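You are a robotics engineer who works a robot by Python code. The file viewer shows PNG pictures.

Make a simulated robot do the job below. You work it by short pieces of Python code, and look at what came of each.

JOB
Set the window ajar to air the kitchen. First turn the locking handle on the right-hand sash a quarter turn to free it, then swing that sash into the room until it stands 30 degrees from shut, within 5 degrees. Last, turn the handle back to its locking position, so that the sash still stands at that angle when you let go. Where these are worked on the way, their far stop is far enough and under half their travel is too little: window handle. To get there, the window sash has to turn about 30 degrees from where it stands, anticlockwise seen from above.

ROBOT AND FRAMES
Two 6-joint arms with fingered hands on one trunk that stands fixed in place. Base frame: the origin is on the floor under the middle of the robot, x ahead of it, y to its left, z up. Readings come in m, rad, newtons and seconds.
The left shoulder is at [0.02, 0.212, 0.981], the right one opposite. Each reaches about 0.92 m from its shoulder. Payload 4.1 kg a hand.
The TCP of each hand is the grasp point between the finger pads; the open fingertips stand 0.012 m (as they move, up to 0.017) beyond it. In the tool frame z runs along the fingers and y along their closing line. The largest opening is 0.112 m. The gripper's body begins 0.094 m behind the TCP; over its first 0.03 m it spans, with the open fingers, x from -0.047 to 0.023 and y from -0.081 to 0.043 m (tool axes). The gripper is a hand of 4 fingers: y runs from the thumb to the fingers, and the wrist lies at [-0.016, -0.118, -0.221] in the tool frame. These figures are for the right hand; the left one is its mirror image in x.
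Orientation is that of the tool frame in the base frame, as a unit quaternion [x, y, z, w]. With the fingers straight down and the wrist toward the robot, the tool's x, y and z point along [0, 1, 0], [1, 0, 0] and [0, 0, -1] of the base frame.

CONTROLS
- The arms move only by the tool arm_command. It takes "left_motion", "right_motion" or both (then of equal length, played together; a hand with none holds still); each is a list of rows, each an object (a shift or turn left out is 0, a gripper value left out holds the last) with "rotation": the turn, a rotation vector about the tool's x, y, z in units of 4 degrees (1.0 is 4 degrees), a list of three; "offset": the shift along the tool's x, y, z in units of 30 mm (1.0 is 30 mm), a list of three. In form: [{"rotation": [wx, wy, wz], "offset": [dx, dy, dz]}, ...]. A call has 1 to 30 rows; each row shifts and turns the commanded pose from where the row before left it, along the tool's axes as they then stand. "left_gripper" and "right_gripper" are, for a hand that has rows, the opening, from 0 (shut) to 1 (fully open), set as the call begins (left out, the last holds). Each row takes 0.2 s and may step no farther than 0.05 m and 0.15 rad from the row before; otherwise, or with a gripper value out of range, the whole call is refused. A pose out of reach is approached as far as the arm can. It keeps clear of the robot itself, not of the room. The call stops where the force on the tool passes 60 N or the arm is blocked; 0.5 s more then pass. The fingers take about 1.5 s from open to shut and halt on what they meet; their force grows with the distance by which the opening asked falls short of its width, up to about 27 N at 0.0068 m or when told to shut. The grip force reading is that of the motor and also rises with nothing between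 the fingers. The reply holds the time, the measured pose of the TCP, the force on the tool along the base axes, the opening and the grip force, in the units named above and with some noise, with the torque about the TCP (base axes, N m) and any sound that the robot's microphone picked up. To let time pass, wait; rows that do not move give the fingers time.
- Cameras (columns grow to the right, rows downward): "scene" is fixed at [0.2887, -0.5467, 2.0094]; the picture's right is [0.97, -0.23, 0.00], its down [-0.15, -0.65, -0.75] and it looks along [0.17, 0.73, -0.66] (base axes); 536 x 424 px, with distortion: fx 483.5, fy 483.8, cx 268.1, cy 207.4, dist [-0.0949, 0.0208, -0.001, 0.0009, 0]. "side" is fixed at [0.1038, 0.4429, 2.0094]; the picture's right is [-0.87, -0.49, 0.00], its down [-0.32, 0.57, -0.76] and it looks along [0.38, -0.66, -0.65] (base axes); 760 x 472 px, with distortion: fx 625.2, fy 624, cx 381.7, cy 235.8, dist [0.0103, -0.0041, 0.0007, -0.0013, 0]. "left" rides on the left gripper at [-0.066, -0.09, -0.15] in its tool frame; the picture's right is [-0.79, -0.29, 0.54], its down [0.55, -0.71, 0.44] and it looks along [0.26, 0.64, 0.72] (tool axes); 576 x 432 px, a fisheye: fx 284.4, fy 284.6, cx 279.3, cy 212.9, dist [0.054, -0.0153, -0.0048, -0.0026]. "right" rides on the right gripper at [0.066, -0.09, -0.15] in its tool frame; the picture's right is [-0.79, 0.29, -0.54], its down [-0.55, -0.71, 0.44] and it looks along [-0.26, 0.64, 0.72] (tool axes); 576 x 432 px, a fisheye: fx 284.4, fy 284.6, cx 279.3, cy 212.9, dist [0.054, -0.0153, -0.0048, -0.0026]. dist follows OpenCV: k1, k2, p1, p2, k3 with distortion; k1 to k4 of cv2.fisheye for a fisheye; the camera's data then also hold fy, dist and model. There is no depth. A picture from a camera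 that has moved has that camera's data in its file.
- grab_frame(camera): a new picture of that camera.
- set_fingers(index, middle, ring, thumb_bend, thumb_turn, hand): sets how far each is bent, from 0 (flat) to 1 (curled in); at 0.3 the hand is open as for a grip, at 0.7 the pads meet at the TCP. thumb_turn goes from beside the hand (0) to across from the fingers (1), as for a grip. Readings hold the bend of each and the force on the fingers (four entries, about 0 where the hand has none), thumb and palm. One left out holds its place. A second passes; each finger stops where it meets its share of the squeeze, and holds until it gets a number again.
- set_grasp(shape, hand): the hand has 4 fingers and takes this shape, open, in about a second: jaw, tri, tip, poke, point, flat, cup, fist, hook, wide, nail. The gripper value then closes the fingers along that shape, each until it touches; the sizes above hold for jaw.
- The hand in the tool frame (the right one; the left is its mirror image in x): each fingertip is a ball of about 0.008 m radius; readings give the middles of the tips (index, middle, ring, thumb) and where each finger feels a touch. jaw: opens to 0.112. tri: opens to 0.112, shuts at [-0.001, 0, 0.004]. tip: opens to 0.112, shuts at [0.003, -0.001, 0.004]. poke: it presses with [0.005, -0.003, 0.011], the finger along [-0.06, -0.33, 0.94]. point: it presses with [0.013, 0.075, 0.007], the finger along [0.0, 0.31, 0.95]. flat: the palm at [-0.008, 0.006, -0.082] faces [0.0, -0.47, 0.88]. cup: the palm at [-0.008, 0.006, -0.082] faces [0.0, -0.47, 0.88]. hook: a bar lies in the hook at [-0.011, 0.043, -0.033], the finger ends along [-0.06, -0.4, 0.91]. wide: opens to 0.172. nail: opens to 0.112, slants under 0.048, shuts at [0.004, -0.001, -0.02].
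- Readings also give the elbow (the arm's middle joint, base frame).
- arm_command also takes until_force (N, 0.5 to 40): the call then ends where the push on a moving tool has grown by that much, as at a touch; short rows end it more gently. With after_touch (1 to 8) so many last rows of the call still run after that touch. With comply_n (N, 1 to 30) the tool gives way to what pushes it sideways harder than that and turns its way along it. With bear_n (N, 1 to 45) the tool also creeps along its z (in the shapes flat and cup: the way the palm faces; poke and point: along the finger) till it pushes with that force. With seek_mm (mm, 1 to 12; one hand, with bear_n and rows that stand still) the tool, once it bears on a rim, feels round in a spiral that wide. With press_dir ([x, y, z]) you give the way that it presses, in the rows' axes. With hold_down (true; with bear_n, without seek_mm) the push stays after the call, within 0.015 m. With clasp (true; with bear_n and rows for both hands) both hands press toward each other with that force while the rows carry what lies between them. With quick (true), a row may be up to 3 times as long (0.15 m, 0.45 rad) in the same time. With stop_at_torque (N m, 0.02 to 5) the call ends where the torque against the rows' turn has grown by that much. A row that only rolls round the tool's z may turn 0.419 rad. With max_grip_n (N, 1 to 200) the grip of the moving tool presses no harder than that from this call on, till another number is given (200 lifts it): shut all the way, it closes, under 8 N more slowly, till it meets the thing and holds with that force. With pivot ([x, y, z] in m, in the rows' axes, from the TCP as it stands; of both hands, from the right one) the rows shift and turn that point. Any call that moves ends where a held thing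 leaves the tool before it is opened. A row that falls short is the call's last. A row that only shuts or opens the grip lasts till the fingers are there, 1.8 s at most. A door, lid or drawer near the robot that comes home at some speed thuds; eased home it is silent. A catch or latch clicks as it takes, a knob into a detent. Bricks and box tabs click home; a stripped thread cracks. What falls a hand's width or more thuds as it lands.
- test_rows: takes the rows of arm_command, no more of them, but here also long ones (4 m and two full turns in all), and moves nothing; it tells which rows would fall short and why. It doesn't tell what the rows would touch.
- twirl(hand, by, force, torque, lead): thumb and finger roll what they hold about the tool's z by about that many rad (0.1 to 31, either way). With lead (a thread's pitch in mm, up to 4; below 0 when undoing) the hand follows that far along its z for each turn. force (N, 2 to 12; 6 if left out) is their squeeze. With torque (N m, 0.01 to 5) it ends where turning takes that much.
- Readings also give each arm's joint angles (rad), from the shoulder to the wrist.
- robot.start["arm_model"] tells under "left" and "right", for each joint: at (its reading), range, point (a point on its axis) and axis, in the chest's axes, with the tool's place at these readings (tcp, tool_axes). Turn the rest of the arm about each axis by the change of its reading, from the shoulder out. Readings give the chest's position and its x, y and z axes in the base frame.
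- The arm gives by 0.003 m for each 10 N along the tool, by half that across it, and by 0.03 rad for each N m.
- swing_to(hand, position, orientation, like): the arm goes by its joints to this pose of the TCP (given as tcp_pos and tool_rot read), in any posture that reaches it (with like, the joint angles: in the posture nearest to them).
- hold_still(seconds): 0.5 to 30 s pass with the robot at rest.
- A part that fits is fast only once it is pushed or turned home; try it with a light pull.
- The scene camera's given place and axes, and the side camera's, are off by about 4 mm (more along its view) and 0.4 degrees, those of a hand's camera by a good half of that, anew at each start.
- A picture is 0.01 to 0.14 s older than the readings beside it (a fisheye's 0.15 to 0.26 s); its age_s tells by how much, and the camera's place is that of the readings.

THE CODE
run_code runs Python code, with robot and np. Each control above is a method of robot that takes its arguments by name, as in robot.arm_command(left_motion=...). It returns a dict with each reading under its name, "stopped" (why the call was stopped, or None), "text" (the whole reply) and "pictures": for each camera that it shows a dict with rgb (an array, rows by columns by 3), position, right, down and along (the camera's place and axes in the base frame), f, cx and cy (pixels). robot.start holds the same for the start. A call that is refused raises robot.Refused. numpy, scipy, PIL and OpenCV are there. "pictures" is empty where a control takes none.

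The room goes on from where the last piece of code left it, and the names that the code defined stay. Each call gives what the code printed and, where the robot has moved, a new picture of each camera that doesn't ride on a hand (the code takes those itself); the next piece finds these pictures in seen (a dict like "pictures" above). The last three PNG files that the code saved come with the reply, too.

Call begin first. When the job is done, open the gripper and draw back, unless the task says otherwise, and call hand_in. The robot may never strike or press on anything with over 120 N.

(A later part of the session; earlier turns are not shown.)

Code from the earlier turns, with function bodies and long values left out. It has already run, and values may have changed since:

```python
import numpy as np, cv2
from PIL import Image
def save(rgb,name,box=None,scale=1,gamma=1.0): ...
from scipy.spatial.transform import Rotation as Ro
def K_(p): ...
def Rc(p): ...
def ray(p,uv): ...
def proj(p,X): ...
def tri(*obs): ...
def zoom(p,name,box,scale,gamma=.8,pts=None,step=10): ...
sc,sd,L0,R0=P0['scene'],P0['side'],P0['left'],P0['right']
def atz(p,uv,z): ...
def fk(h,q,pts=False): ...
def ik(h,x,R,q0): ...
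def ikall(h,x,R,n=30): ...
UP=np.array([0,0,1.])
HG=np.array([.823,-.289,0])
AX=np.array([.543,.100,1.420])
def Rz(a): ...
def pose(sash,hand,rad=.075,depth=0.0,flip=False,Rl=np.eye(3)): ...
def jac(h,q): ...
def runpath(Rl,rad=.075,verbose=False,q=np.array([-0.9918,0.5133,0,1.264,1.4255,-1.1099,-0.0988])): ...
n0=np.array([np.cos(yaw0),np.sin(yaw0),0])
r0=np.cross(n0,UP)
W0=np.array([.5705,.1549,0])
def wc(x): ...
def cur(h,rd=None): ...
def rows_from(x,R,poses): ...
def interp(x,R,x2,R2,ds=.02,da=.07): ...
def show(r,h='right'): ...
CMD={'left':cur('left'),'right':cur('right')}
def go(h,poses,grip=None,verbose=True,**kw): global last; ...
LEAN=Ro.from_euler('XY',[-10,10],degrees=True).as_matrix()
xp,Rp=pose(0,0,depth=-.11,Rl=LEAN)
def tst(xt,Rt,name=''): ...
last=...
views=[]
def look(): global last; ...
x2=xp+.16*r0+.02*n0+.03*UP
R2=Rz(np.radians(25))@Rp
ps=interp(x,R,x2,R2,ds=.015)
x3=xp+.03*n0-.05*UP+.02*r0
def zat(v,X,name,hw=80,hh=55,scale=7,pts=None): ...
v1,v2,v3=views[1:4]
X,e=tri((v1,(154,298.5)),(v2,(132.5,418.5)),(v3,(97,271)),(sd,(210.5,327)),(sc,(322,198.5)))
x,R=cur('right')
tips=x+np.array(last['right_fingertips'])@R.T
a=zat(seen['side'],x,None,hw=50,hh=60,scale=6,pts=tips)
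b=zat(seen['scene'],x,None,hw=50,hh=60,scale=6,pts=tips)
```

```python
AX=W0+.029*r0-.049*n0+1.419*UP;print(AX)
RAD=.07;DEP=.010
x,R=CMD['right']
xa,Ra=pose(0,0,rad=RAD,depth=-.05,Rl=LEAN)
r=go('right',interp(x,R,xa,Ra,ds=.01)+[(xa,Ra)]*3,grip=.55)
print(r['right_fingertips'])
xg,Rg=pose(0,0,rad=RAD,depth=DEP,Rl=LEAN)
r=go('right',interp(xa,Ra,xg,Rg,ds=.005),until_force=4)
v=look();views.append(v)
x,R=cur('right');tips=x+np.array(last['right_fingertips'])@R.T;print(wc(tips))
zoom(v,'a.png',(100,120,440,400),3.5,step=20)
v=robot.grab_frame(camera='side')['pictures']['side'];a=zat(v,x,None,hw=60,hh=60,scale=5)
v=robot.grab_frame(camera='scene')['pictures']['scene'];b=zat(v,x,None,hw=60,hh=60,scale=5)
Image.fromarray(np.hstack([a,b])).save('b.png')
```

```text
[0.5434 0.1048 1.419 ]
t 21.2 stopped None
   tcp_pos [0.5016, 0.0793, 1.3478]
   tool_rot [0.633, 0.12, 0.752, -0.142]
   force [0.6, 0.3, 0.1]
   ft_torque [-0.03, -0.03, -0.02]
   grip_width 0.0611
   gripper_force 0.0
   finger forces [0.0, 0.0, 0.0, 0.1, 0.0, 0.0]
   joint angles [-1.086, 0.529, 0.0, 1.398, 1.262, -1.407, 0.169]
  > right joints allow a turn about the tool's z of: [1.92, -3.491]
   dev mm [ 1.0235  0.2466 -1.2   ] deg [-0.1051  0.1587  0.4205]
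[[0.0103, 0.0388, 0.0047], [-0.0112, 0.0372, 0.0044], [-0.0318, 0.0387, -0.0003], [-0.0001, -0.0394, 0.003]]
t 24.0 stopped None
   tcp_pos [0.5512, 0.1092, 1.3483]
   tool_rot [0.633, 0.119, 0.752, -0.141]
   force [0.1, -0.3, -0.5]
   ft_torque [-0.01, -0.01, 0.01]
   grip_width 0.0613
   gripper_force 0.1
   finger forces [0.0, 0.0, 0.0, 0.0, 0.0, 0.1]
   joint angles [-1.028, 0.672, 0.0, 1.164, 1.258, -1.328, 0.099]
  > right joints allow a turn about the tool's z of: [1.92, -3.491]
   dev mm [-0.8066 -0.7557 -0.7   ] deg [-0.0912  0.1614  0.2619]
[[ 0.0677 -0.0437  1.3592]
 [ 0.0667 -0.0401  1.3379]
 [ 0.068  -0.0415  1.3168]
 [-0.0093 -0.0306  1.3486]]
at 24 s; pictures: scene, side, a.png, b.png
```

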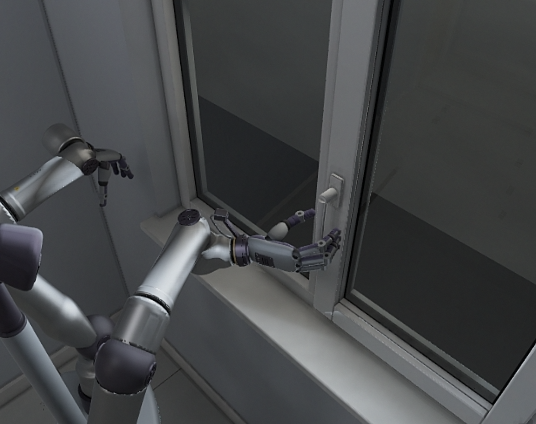

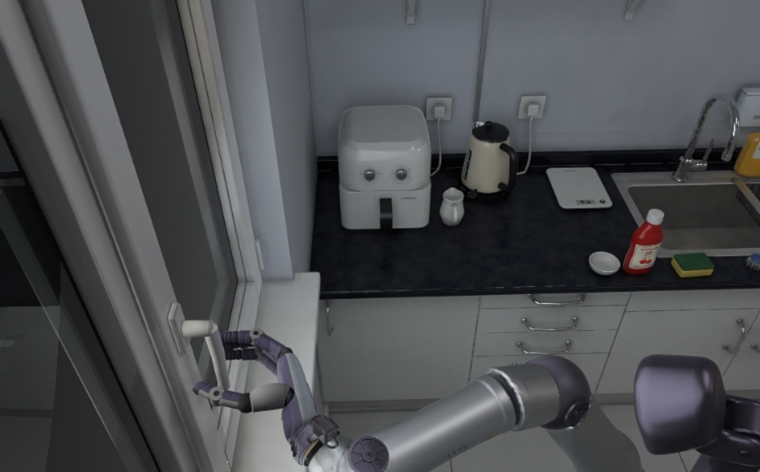

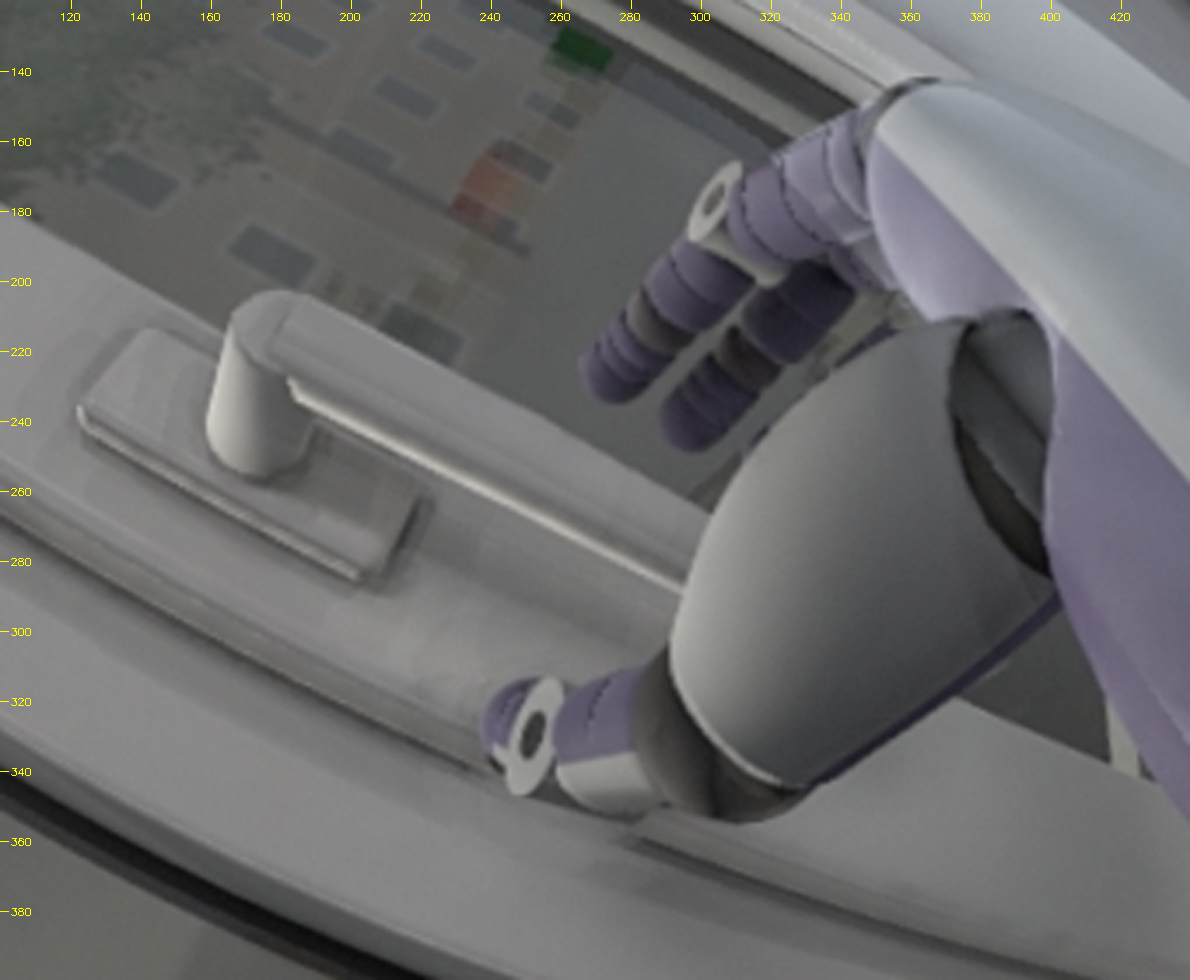

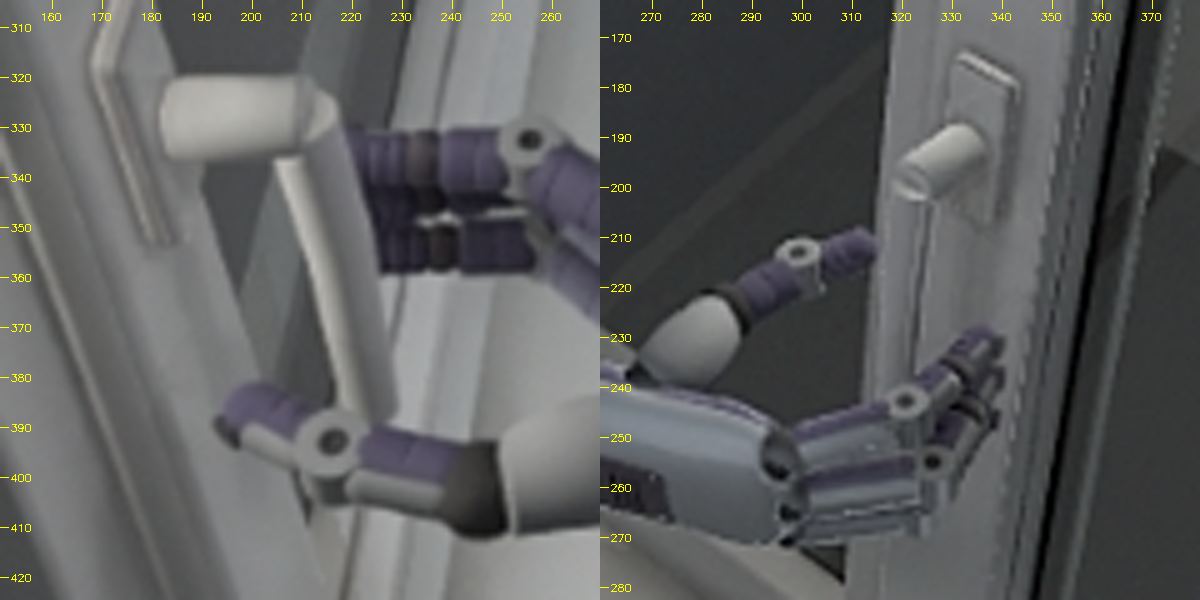

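```python
def W(vv): vv=np.array(vv);return np.array([vv@r0,vv@n0,vv[2]]).round(2)
xg=xg+.003*n0+.001*r0
r=go('right',[(xg,Rg)]*2,verbose=False)
r=go('right',[(xg,Rg)]*12,grip=0,max_grip_n=10)
print('F wall',W(r['right_force']),r['right_fingertips']);print(r['text'])
v=robot.grab_frame(camera='right')['pictures']['right'];zoom(v,'a.png',(100,120,440,400),3,step=20)
```

```text
t 29.9 stopped None
   tcp_pos [0.556, 0.1112, 1.3481]
   tool_rot [0.632, 0.12, 0.753, -0.142]
   force [4.7, 1.0, 1.3]
   ft_torque [-0.04, -0.04, 0.01]
   grip_width 0.0043
   gripper_force 9.9
   finger forces [5.5, 1.8, 2.1, 0.0, 7.9, 0.0]
   joint angles [-1.023, 0.681, 0.0, 1.15, 1.257, -1.319, 0.096]
  > right joints allow a turn about the tool's z of: [1.92, -3.491]
   dev mm [ 0.9069  0.5564 -0.9   ] deg [-0.0757  0.0001  0.4179]
F wall [1.56 4.54 1.3 ] [[0.0074, 0.0092, 0.0045], [-0.0107, 0.0062, 0.004], [-0.0294, 0.0073, -0.0002], [0.0006, -0.0079, 0.0026]]
t: 29.9
left_tcp_pos: [0.1102, 0.5404, 1.1831]
left_tool_rot: [0.261, 0.965, 0.0, 0.0]
left_force: [-1.2, 0.4, -0.8]
left_mean force: [-0.07, 0.05, -0.05]
left_ft_torque: [0.0, -0.03, 0.0]
left_grip_width: 0.1117
left_gripper_force: 0.0
left_shape: jaw
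left_bend: [0.3, 0.3, 0.3, 0.3, 0.97]
left_finger forces: [0.0, 0.1, 0.0, 0.0, 0.1, 0.0]
left_fingertips: [[-0.0131, 0.0627, 0.0033], [0.0111, 0.0639, 0.004], [0.0341, 0.064, -0.0007], [0.0003, -0.0641, 0.0016]]
left_joint angles: [0.585, -0.628, 0.0, 1.871, -0.553, 1.098, 0.442]
left_elbow: [-0.1401, 0.2239, 1.3204]
right_tcp_pos: [0.556, 0.1112, 1.3481]
right_tool_rot: [0.632, 0.12, 0.753, -0.142]
right_force: [4.7, 1.0, 1.3]
right_mean force: [2.21, -0.13, 0.33]
right_ft_torque: [-0.04, -0.04, 0.01]
right_grip_width: 0.0043
right_gripper_force: 9.9
right_shape: jaw
right_bend: [0.69, 0.71, 0.7, 0.69, 1.0]
right_finger forces: [5.5, 1.8, 2.1, 0.0, 7.9, 0.0]
right_fingertips: [[0.0074, 0.0092, 0.0045], [-0.0107, 0.0062, 0.004], [-0.0294, 0.0073, -0.0002], [0.0006, -0.0079, 0.0026]]
right_touch: [[0.008, 0.0089, -0.0065], [-0.0095, 0.0076, -0.0076], [-0.0284, 0.0072, -0.0101], [0.0015, -0.0059, -0.007]]
right_joint angles: [-1.023, 0.681, 0.0, 1.15, 1.257, -1.319, 0.096]
right_elbow: [0.1604, -0.0928, 1.3072]
right joints allow a turn about the tool's z of: [1.92, -3.491]
chest position: [0.0006, -0.0005, 0.9807]
chest axes: [[1.0, 0.0, -0.0001], [0.0, 1.0, 0.0], [0.0001, 0.0, 1.0]]
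at 30 s; pictures: scene, side, a.png
```

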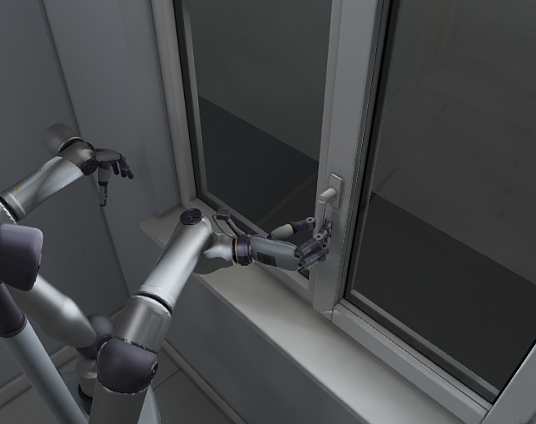

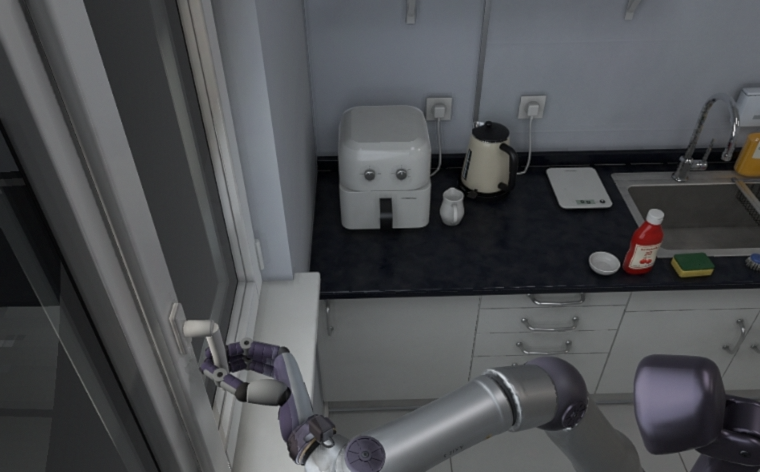

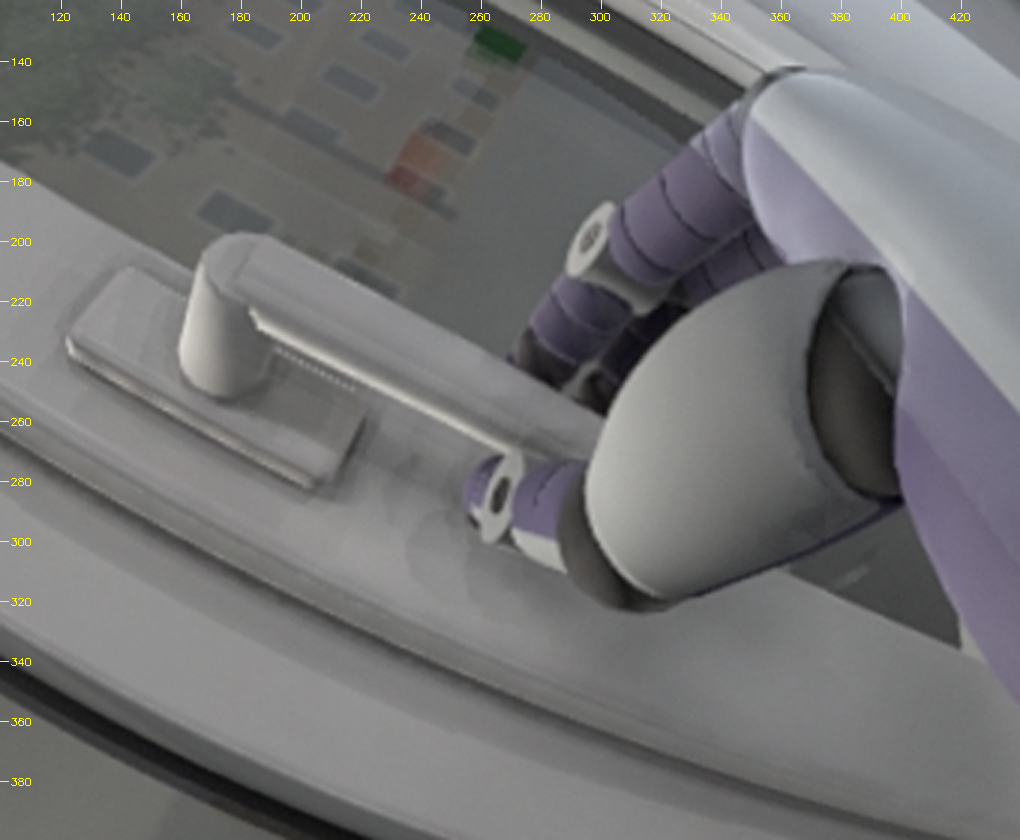

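```python
def gp(sash,hand,dn=0,dr=0):
    H=Ro.from_rotvec(-n0*np.radians(hand)).as_matrix()
    x=AX+H@(xg+dr*r0-AX)+dn*n0;R=H@Rg;S=Rz(np.radians(sash))
    return HG+S@(x-HG),S@R
def rep(r,sash,hand):
    S=Rz(np.radians(sash));H=Ro.from_rotvec(-n0*np.radians(hand)).as_matrix()
    t=S@H@r0;rad=S@H@(-UP);n=S@n0
    F=np.array(r.get('right_mean force',r['right_force']));T=np.array(r['right_ft_torque']);x,R=cur('right',r)
    ax=HG+S@(AX-HG);M=(np.cross(x-ax,F)+T)@(-n)
    xc,Rc_=CMD['right']
    ex=[l for l in r['text'].split('\n') if not l.startswith(('left','right','chest','t:'))]
    print(f"s{sash:.1f} h{hand:.1f} Ft {F@t:.1f} Frad {F@rad:.1f} Fn {F@n:.1f} M {M:.2f} w {r['right_grip_width']} ff {r['right_finger forces']} dev {(np.array([(x-xc)@t,(x-xc)@rad,(x-xc)@n])*1000).round(1)}",r['stopped'],ex)
r=go('right',[gp(0,0)]*5,grip=0,max_grip_n=20,verbose=False);rep(r,0,0)
for a in [3,6,10,15]:
    r=go('right',[gp(0,a-1.5),gp(0,a)],until_force=15,verbose=False);rep(r,0,a)
    if r['stopped'] or np.linalg.norm(r['right_force'])>22: break
v=robot.grab_frame(camera='right')['pictures']['right'];zoom(v,'a.png',(100,120,440,400),3,step=20)
```

```text
s0.0 h0.0 Ft 2.3 Frad -1.1 Fn 4.4 M 0.22 w 0.0044 ff [10.3, 4.1, 3.4, 0.0, 15.9, 0.1] dev [0.4 0.1 1.3] None []
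s0.0 h3.0 Ft -2.4 Frad -2.3 Fn 5.4 M -0.18 w 0.004 ff [9.9, 3.2, 1.8, 0.0, 17.5, 0.0] dev [-3.7  1.6  2. ] None []
s0.0 h6.0 Ft -9.6 Frad -1.9 Fn 6.1 M -0.83 w 0.0037 ff [10.1, 1.6, 0.1, 0.0, 20.7, 0.0] dev [-6.2  0.4  2.7] None []
s0.0 h10.0 Ft -16.5 Frad -3.0 Fn 4.8 M -1.33 w 0.0028 ff [8.4, 0.4, 0.0, 0.0, 24.5, 0.0] dev [-8.4 -0.4  2.7] None []
s0.0 h15.0 Ft -22.0 Frad -3.6 Fn 5.8 M -1.74 w 0.0035 ff [6.0, 0.1, 0.1, 0.0, 26.5, 0.1] dev [-12.3  -0.3   1.6] None []
at 35 s; pictures: scene, side, a.png
```

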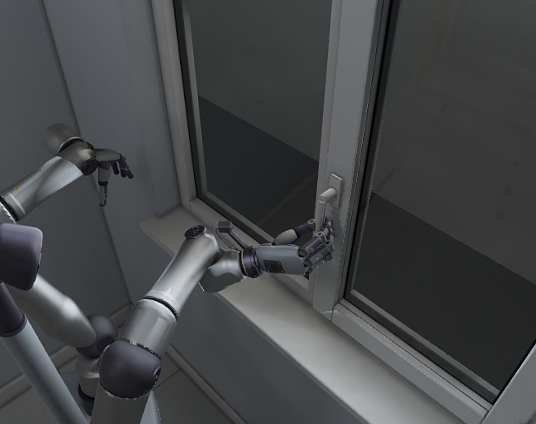

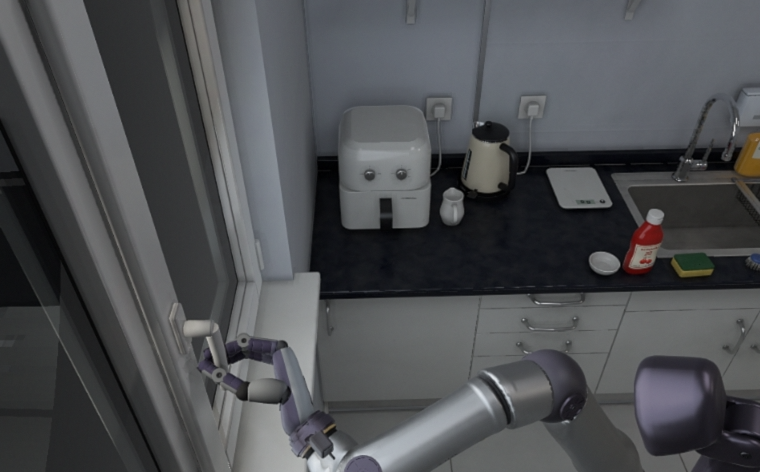

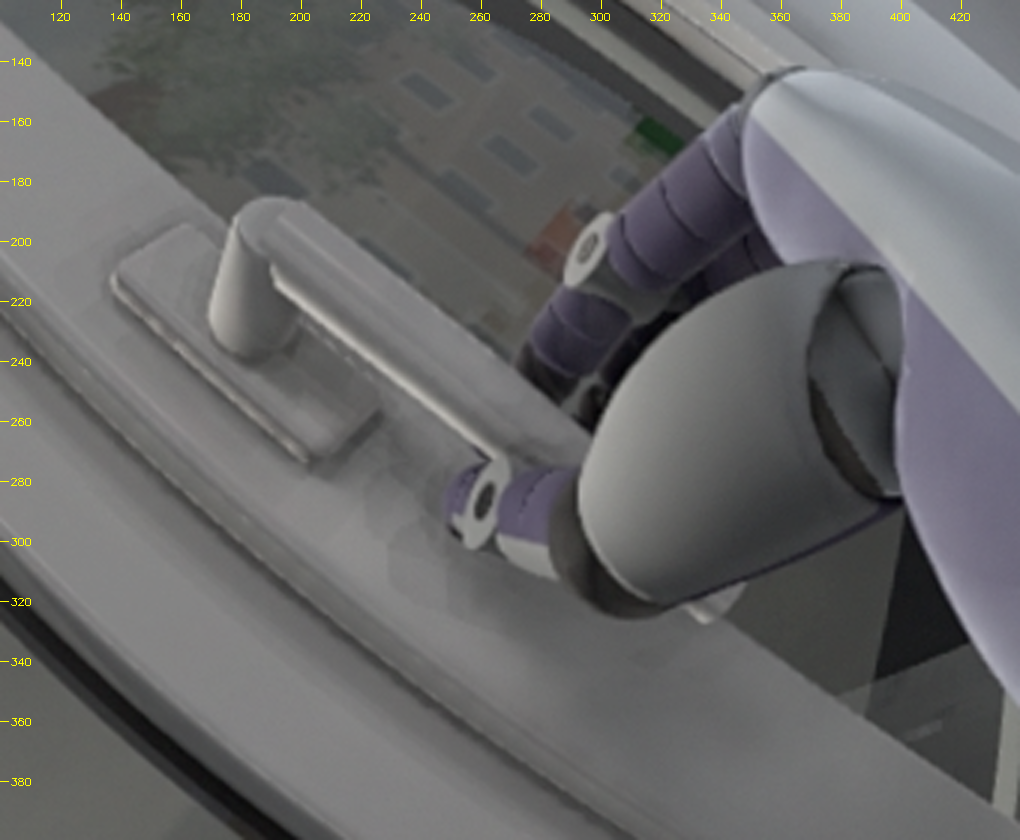

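```python
r=go('right',[gp(0,a) for a in (12,9,6,3,0,0,0)],verbose=False);rep(r,0,0)
for a in [-3,-6,-10,-15]:
    r=go('right',[gp(0,a+1.5),gp(0,a)],until_force=15,verbose=False);rep(r,0,a)
    if r['stopped'] or np.linalg.norm(r['right_force'])>22: break
v=robot.grab_frame(camera='right')['pictures']['right'];zoom(v,'a.png',(100,120,440,400),3,step=20)
```

```text
s0.0 h0.0 Ft 6.4 Frad -0.7 Fn 11.2 M 0.60 w 0.0037 ff [11.7, 3.9, 3.8, 0.0, 16.8, 0.0] dev [1.1 2.1 3.1] None []
s0.0 h-3.0 Ft 10.6 Frad -0.8 Fn 12.1 M 1.03 w 0.0033 ff [12.0, 6.0, 5.8, 0.0, 15.8, 0.0] dev [4.6 1.7 2.9] None []
s0.0 h-6.0 Ft 14.8 Frad -2.2 Fn 11.2 M 1.42 w 0.0017 ff [12.3, 5.5, 7.9, 0.0, 17.6, 0.1] dev [5.9 0.6 2.2] None []
s0.0 h-10.0 Ft 21.6 Frad -3.1 Fn 11.5 M 1.94 w 0.0029 ff [12.9, 8.0, 8.9, 0.0, 15.0, 0.0] dev [ 9.2 -1.2  3.8] None []
at 39 s; pictures: scene, side, a.png
```

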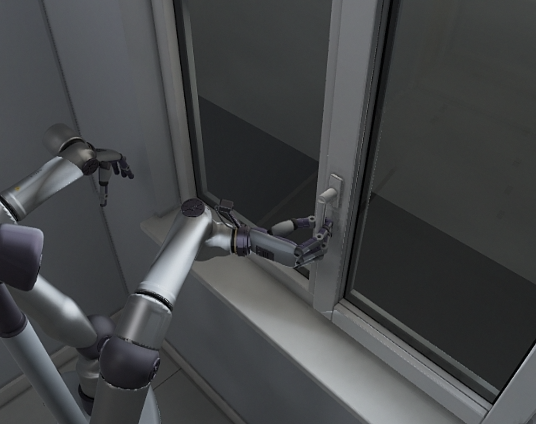

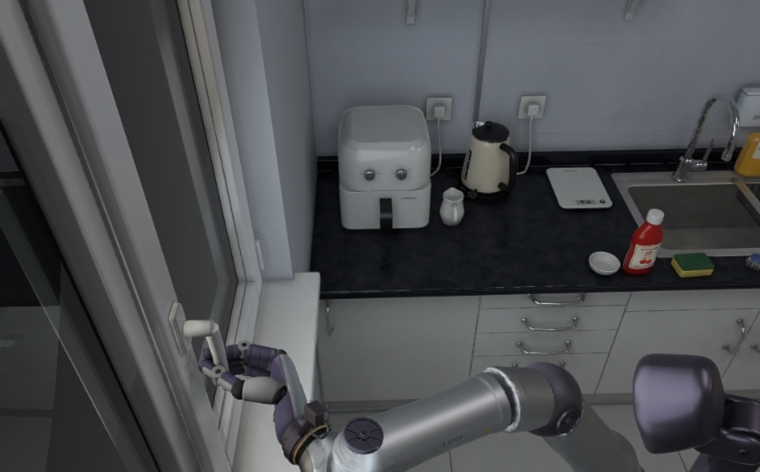

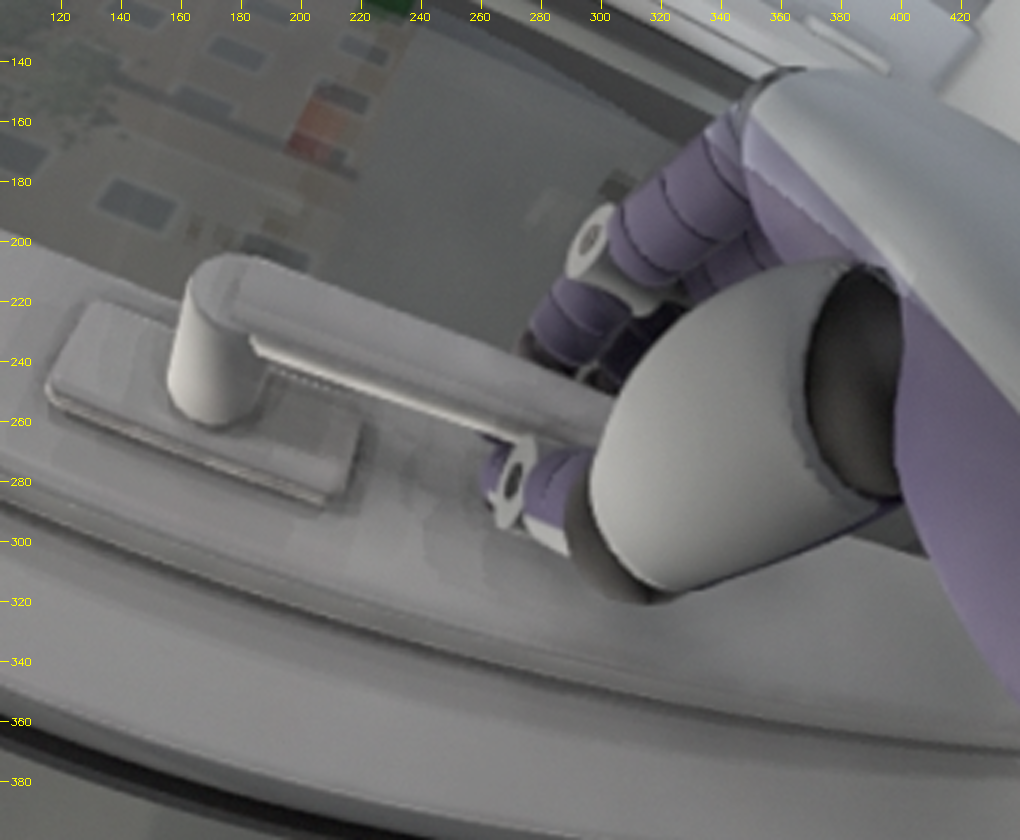

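```python
vneg=v;seen_neg=dict(seen)
r=go('right',[gp(0,a,dn=.002) for a in (-7,-4,-2,0,0,0)],verbose=False);rep(r,0,0)
v0=robot.grab_frame(camera='right')['pictures']['right']
def ortho(v,nn,name=None,rr=(-.03,.15),zz=(1.28,1.47),res=.00025,sash=0):
    rs=np.arange(rr[0],rr[1],res);zs=np.arange(zz[1],zz[0],-res)
    A,Z=np.meshgrid(rs,zs);X=W0+A[...,None]*r0+nn*n0+Z[...,None]*UP
    X=HG+(X-HG)@Rz(np.radians(sash)).T
    uv=proj(v,X.reshape(-1,3)).reshape(*A.shape,2).astype(np.float32)
    im=cv2.remap(np.asarray(v['rgb']),uv[...,0],uv[...,1],cv2.INTER_CUBIC)
    im=(255*np.clip(im/255.*1.3,0,1)).astype(np.uint8)
    if name: Image.fromarray(im).save(name)
    return im
ims=[ortho(w,-.049,rr=(-.01,.07)) for w in (views[-1],vneg,v0)]
for im in ims:
    for c in (120,156,192): im[::4,c]=(255,0,0)
Image.fromarray(np.hstack(ims)).save('a.png')
```

```text
s0.0 h0.0 Ft 1.1 Frad 0.0 Fn 5.1 M -0.04 w 0.0034 ff [12.9, 2.9, 0.5, 0.0, 17.0, 0.0] dev [-2.1  1.2  2.3] None []
at 40 s; pictures: scene, side, a.png
```

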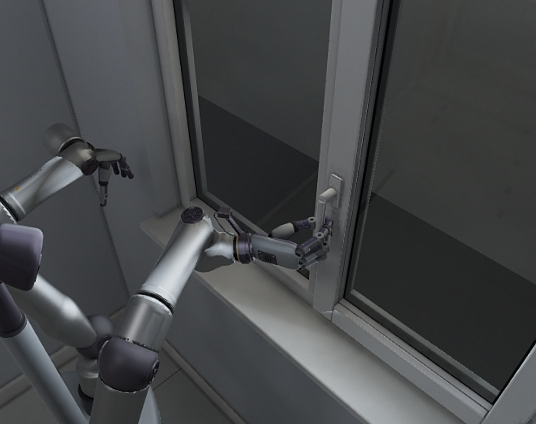

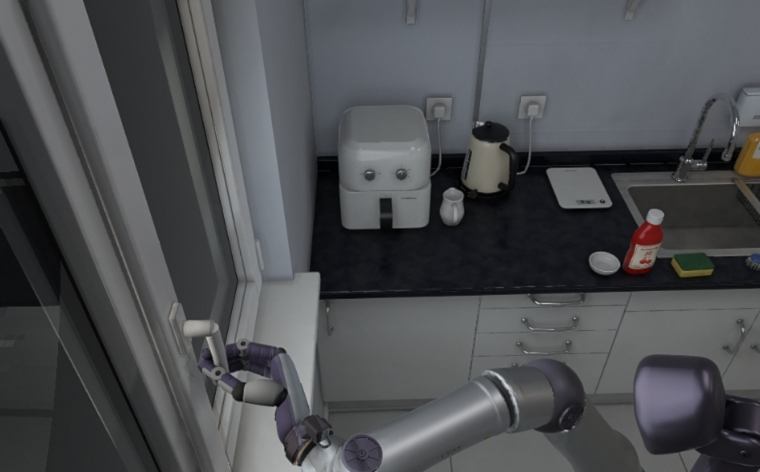

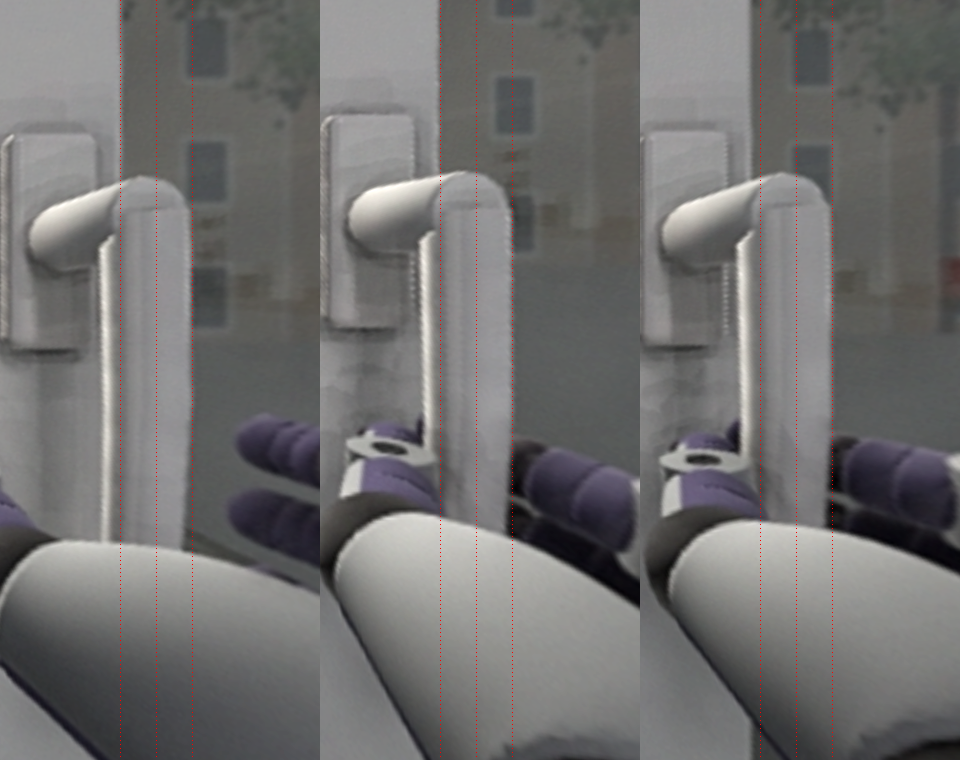

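```python
r=go('right',[gp(0,0,dn=.002)]*6,grip=.35,verbose=False)
x,R=CMD['right']
RAD=.092
xg,Rg=pose(0,0,rad=RAD,depth=.016,Rl=LEAN);xg=xg+.001*r0
r=go('right',interp(x,R,xg,Rg,ds=.005)+[(xg,Rg)]*2,until_force=5,verbose=False);rep(r,0,0)
r=go('right',[(xg,Rg)]*10,grip=0,max_grip_n=200,verbose=False);rep(r,0,0);print(r['right_touch'],r['right_gripper_force'])
fr=[]
def snap(): return robot.grab_frame(camera='right')['pictures']['right']
fr.append(snap())
for a in [4,8,12,15]:
    r=go('right',[gp(0,a-2),gp(0,a)]+[gp(0,a)]*2,verbose=False);rep(r,0,a);fr.append(snap())
    if r['stopped'] or np.linalg.norm(r['right_force'])>30: break
ims=[ortho(w,-.049,rr=(0,.07),res=.0003) for w in fr]
for im in ims:
    for c in (67,97,127): im[::4,c]=(255,0,0)
Image.fromarray(np.hstack(ims)).save('a.png')
```

```text
s0.0 h0.0 Ft 0.0 Frad 0.1 Fn -0.5 M -0.02 w 0.0366 ff [0.1, 0.0, 0.0, 0.0, 0.1, 0.0] dev [0.7 0.8 0.7] None []
s0.0 h0.0 Ft 0.6 Frad -0.5 Fn 3.0 M 0.02 w 0.0002 ff [18.2, 4.1, 3.0, 0.0, 25.7, 0.0] dev [-0.2  0.6  1.4] None []
[[0.0075, 0.01, -0.013], [-0.0084, 0.0038, -0.0038], [-0.0278, 0.0083, -0.0145], [0.001, -0.0053, -0.0096]] 27.1
s0.0 h4.0 Ft -9.8 Frad -2.6 Fn 6.5 M -1.07 w 0.0003 ff [17.3, 2.1, 0.8, 0.0, 29.2, 0.0] dev [-5.5  2.   1.8] None []
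s0.0 h8.0 Ft -17.6 Frad -3.0 Fn 4.3 M -1.85 w 0.001 ff [14.4, 1.0, 0.0, 0.1, 32.6, 0.0] dev [-9.5  1.4  2. ] None []
s0.0 h12.0 Ft -24.5 Frad -3.6 Fn 5.9 M -2.49 w 0.001 ff [13.2, 0.3, 0.0, 0.1, 37.6, 0.0] dev [-14.3  -0.    2.2] None []
s0.0 h15.0 Ft -28.5 Frad -3.1 Fn 2.3 M -2.84 w 0.0012 ff [12.6, 0.0, 0.0, 0.0, 40.3, 0.1] dev [-16.3  -0.7   2.8] None []
at 53 s; pictures: scene, side, a.png
```

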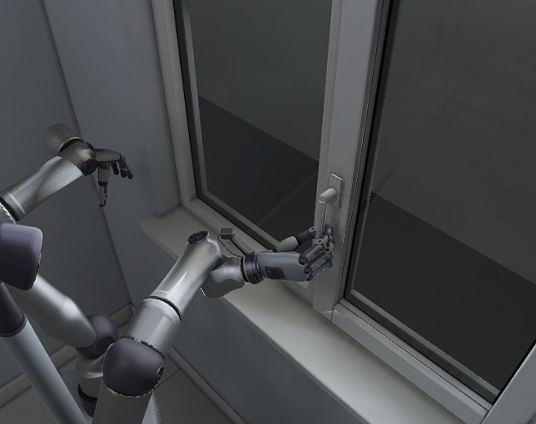

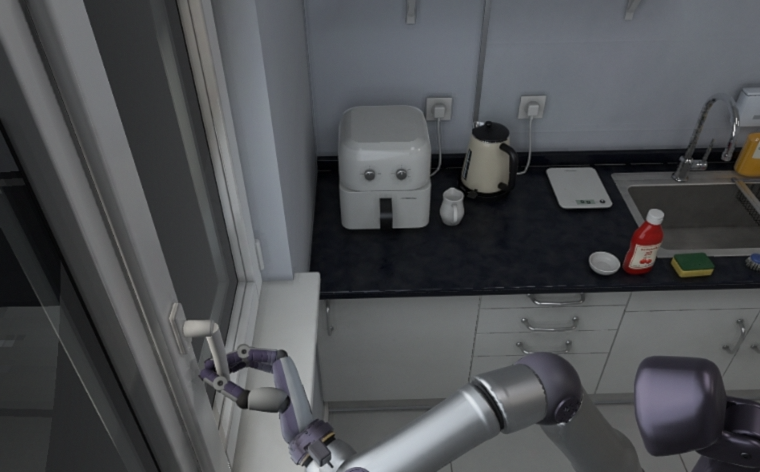

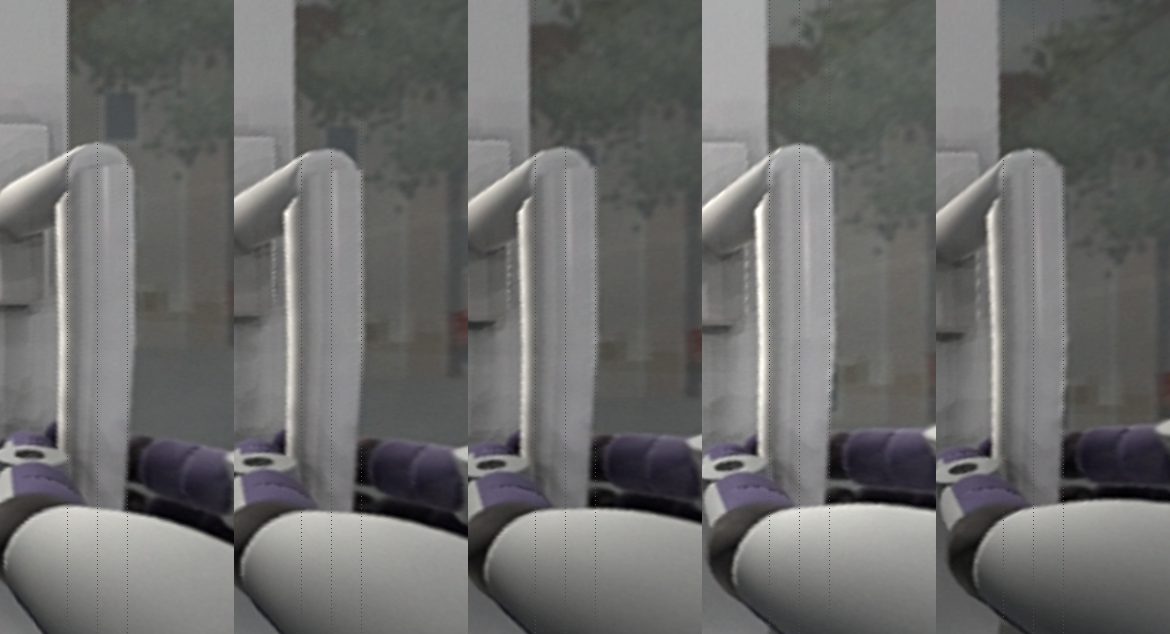

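```python
def lever_ang(v):
    res=.0002;im=ortho(v,-.049,rr=(0,.07),zz=(1.355,1.40),res=res).astype(float).mean(2)
    im=cv2.GaussianBlur(im,(0,0),1.5)
    ys=np.arange(im.shape[0]);out=[]
    # bright left edge and dark right edge
    xl=[];xr=[]
    for y in ys:
        row=im[y];i=60+np.argmax(row[60:140]);w=np.clip(row[i-8:i+9]-row[i]*.85,0,None);xl.append((w*np.arange(i-8,i+9)).sum()/w.sum())
        g=-np.gradient(row);j=160+np.argmax(g[160:240]);w=np.clip(g[j-6:j+7],0,None);xr.append((w*np.arange(j-6,j+7)).sum()/w.sum())
    # sash edge for reference
    im2=cv2.GaussianBlur(ortho(v,-.049,rr=(-.01,.05),zz=(1.435,1.52),res=res).astype(float).mean(2),(0,0),2);xs=[]
    for row in im2:
        g=-np.gradient(row);j=100+np.argmax(g[100:220]);w=np.clip(g[j-6:j+7],0,None);xs.append((w*np.arange(j-6,j+7)).sum()/w.sum())
    return np.degrees([np.polyfit(ys,xl,1)[0],np.polyfit(ys,xr,1)[0],np.polyfit(np.arange(len(xs)),xs,1)[0]]).round(2)
for nm,w in [('free',views[-1]),('neg',vneg),('v0',v0)]+[(f'f{i}',w) for i,w in enumerate(fr)]: print(nm,lever_ang(w))
r=robot.hold_still(seconds=1);rep(r,0,15);print(lever_ang(snap()))
```

```text
free [ 0.74 -0.61  0.13]
neg [ 0.08 -0.13  0.16]
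v0 [ 1.01 -0.54  0.07]
f0 [ 0.86 -0.7   0.15]
f1 [ 1.05 -0.47  0.13]
f2 [ 1.09 -0.37  0.2 ]
f3 [ 1.07 -0.11  0.31]
f4 [1.72 0.73 0.12]
s0.0 h15.0 Ft -28.9 Frad -3.4 Fn 3.3 M -2.91 w 0.0012 ff [12.6, 0.1, 0.0, 0.0, 40.2, 0.0] dev [-16.2  -0.6   2.7] None []
[1.82 0.75 0.14]
at 54 s; pictures: scene, side
```

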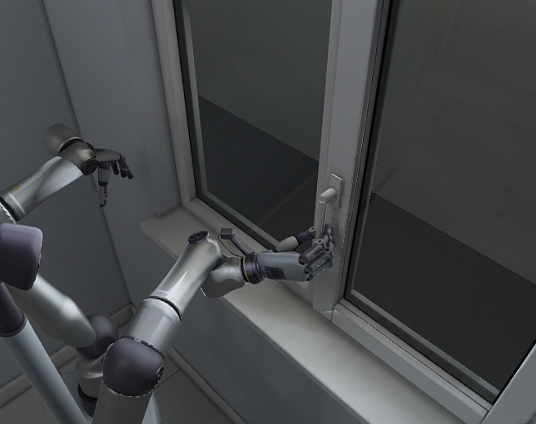

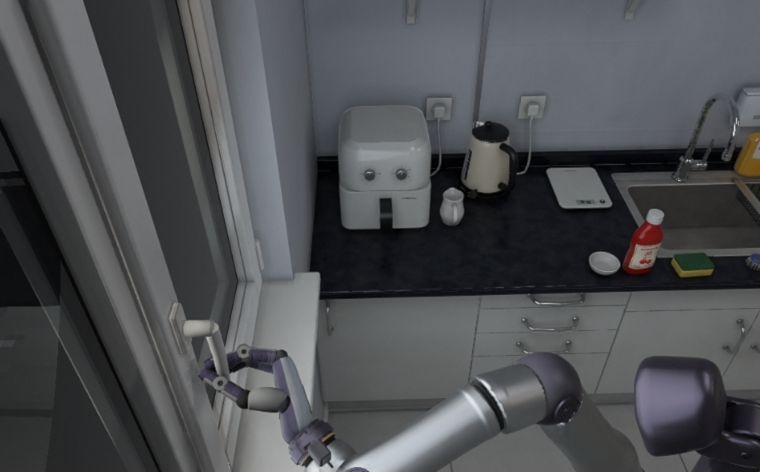

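```python
fr=[]
for a in [18,21,24]:
    r=go('right',[gp(0,a-1.5),gp(0,a)]+[gp(0,a)]*2,verbose=False);rep(r,0,a);fr.append(snap());print(lever_ang(fr[-1]))
    if r['stopped'] or np.linalg.norm(r['right_mean force'])>37: break
ims=[ortho(w,-.049,rr=(0,.1),res=.0003) for w in fr]
for im in ims:
    for c in (67,97,127): im[::4,c]=(255,0,0)
Image.fromarray(np.hstack(ims)).save('a.png')
```

```text
s0.0 h18.0 Ft -29.1 Frad -3.2 Fn 1.6 M -2.87 w 0.001 ff [12.1, 0.1, 0.1, 0.0, 40.2, 0.1] dev [-16.2  -0.6   3.2] None []
[ 5.2   4.03 -0.1 ]
s0.0 h21.0 Ft -29.1 Frad -3.6 Fn 2.4 M -2.88 w 0.001 ff [12.0, 0.0, 0.0, 0.0, 40.2, 0.1] dev [-16.6  -0.5   3. ] None []
[ 8.21  6.58 -0.18]
s0.0 h24.0 Ft -29.7 Frad -3.5 Fn 2.0 M -2.92 w 0.001 ff [12.0, 0.0, 0.0, 0.0, 40.4, 0.0] dev [-15.7  -0.1   3.8] None []
[11.49  9.63 -0.24]
at 56 s; pictures: scene, side, a.png
```

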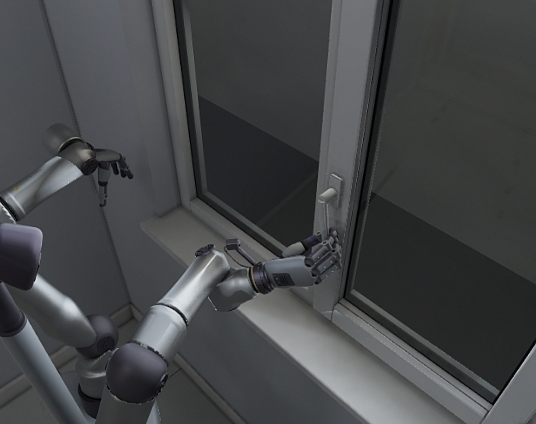

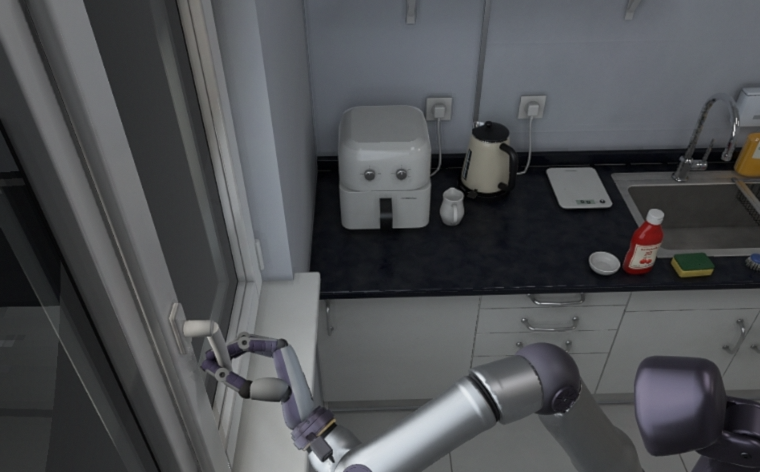

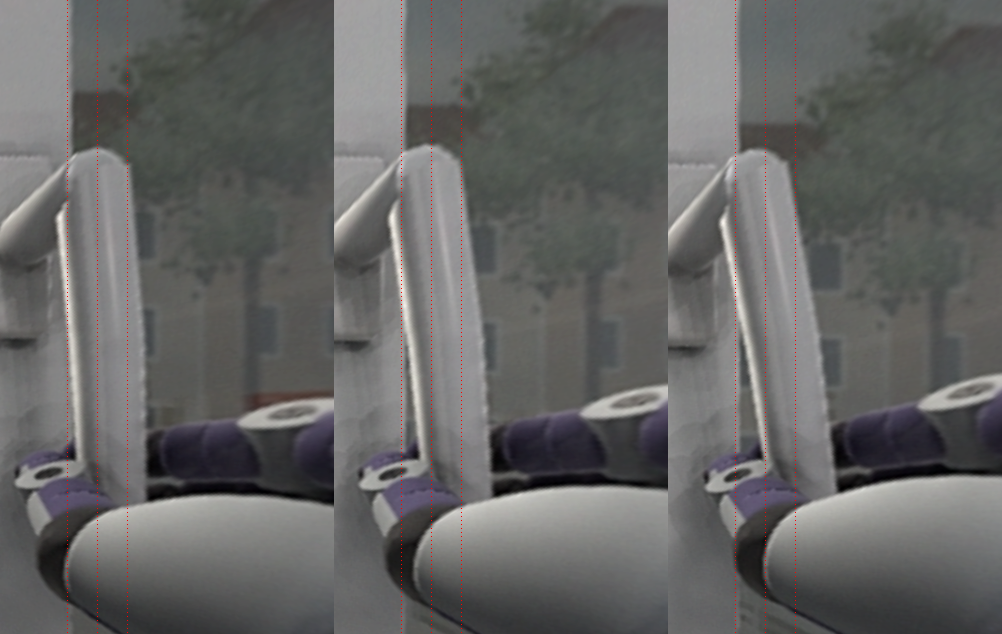

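```python
fr=[];a0=24
for a in [36,48,60,72,84]:
    r=go('right',[gp(0,b) for b in np.linspace(a0,a,6)[1:]]+[gp(0,a)]*2,verbose=False);rep(r,0,a);fr.append(snap());a0=a
    if r['stopped'] or np.linalg.norm(r['right_mean force'])>40: break
ims=[ortho(w,-.049,rr=(-.01,.16),zz=(1.29,1.47),res=.0006) for w in fr]
Image.fromarray(np.hstack(ims)).save('a.png')
```

```text
s0.0 h36.0 Ft -29.5 Frad -2.1 Fn 2.4 M -2.91 w 0.0011 ff [12.5, 0.1, 0.0, 0.0, 41.0, 0.0] dev [-16.7  -0.3   3.3] None []
s0.0 h48.0 Ft -29.9 Frad -2.4 Fn 1.9 M -2.88 w 0.0011 ff [11.6, 0.0, 0.1, 0.0, 41.3, 0.1] dev [-16.8  -1.3   2.7] None []
s0.0 h60.0 Ft -30.0 Frad -2.8 Fn -1.2 M -2.87 w 0.001 ff [6.2, 0.0, 0.0, 0.0, 40.7, 0.0] dev [-15.7  -2.5   4.1] None []
s0.0 h72.0 Ft -29.6 Frad -2.9 Fn -1.8 M -2.84 w 0.001 ff [7.0, 0.0, 0.0, 0.0, 41.2, 0.1] dev [-18.2  -1.9   5. ] None []
s0.0 h84.0 Ft -30.8 Frad -0.9 Fn -2.2 M -2.90 w 0.001 ff [5.8, 0.0, 0.0, 0.1, 39.6, 0.1] dev [-12.9  -0.8   5.6] None []
at 64 s; pictures: scene, side, a.png
```

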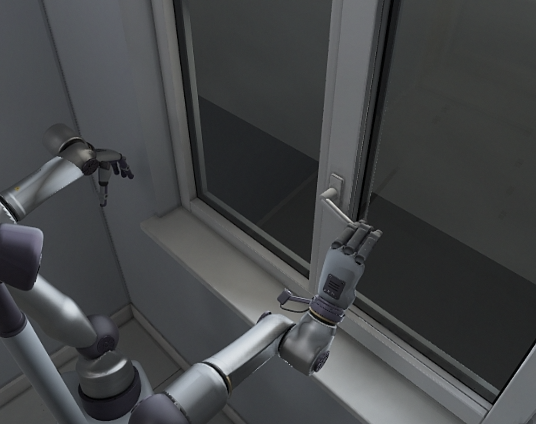

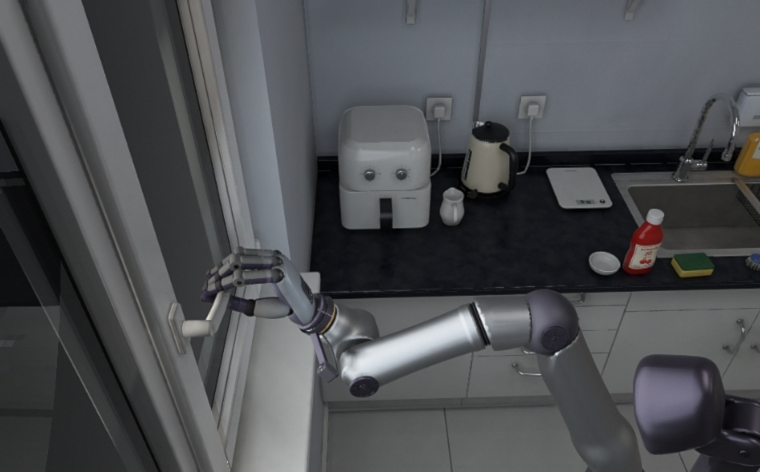

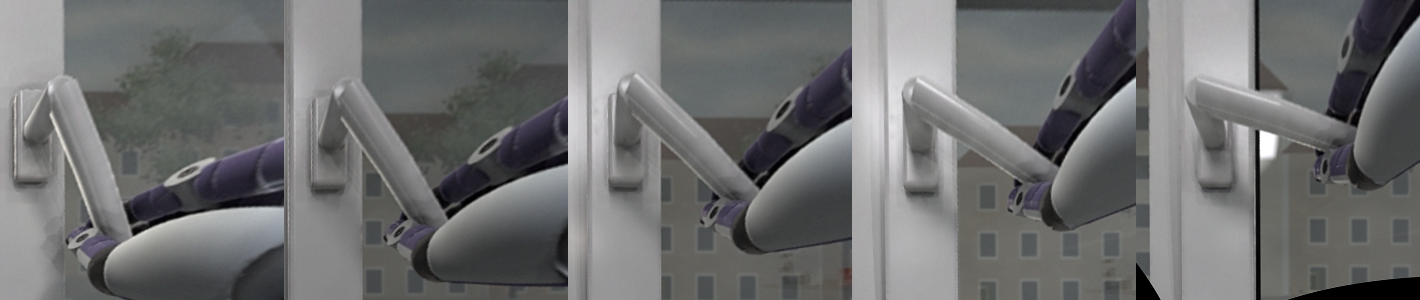

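```python
fr=[]
for a in [90,95,99,102]:
    r=go('right',[gp(0,b) for b in np.linspace(a0,a,4)[1:]]+[gp(0,a)]*2,verbose=False);rep(r,0,a);fr.append(snap());a0=a
    if r['stopped'] or np.linalg.norm(r['right_mean force'])>34.5: break
ims=[ortho(w,-.049,rr=(0,.15),zz=(1.37,1.46),res=.00025) for w in fr]
for im in ims: im[164,::4]=(255,0,0)
while len(ims)<4: ims.append(ims[-1]*0)
Image.fromarray(np.vstack([np.hstack(ims[:2]),np.hstack(ims[2:])])).save('a.png')
```

```text
s0.0 h90.0 Ft -31.1 Frad 0.1 Fn 0.9 M -2.92 w 0.001 ff [4.1, 0.1, 0.0, 0.0, 39.4, 0.1] dev [-5.7  0.3  4. ] None []
s0.0 h95.0 Ft -30.6 Frad 0.3 Fn 1.2 M -2.86 w 0.001 ff [4.4, 0.0, 0.0, 0.0, 39.8, 0.1] dev [-5.3  0.5  2.7] None []
s0.0 h99.0 Ft -37.5 Frad -3.0 Fn -0.3 M -3.65 w 0.0015 ff [3.4, 0.1, 0.0, 0.1, 44.5, 0.0] dev [-8.1  0.5  4.5] None []
at 68 s; pictures: scene, side, a.png
```

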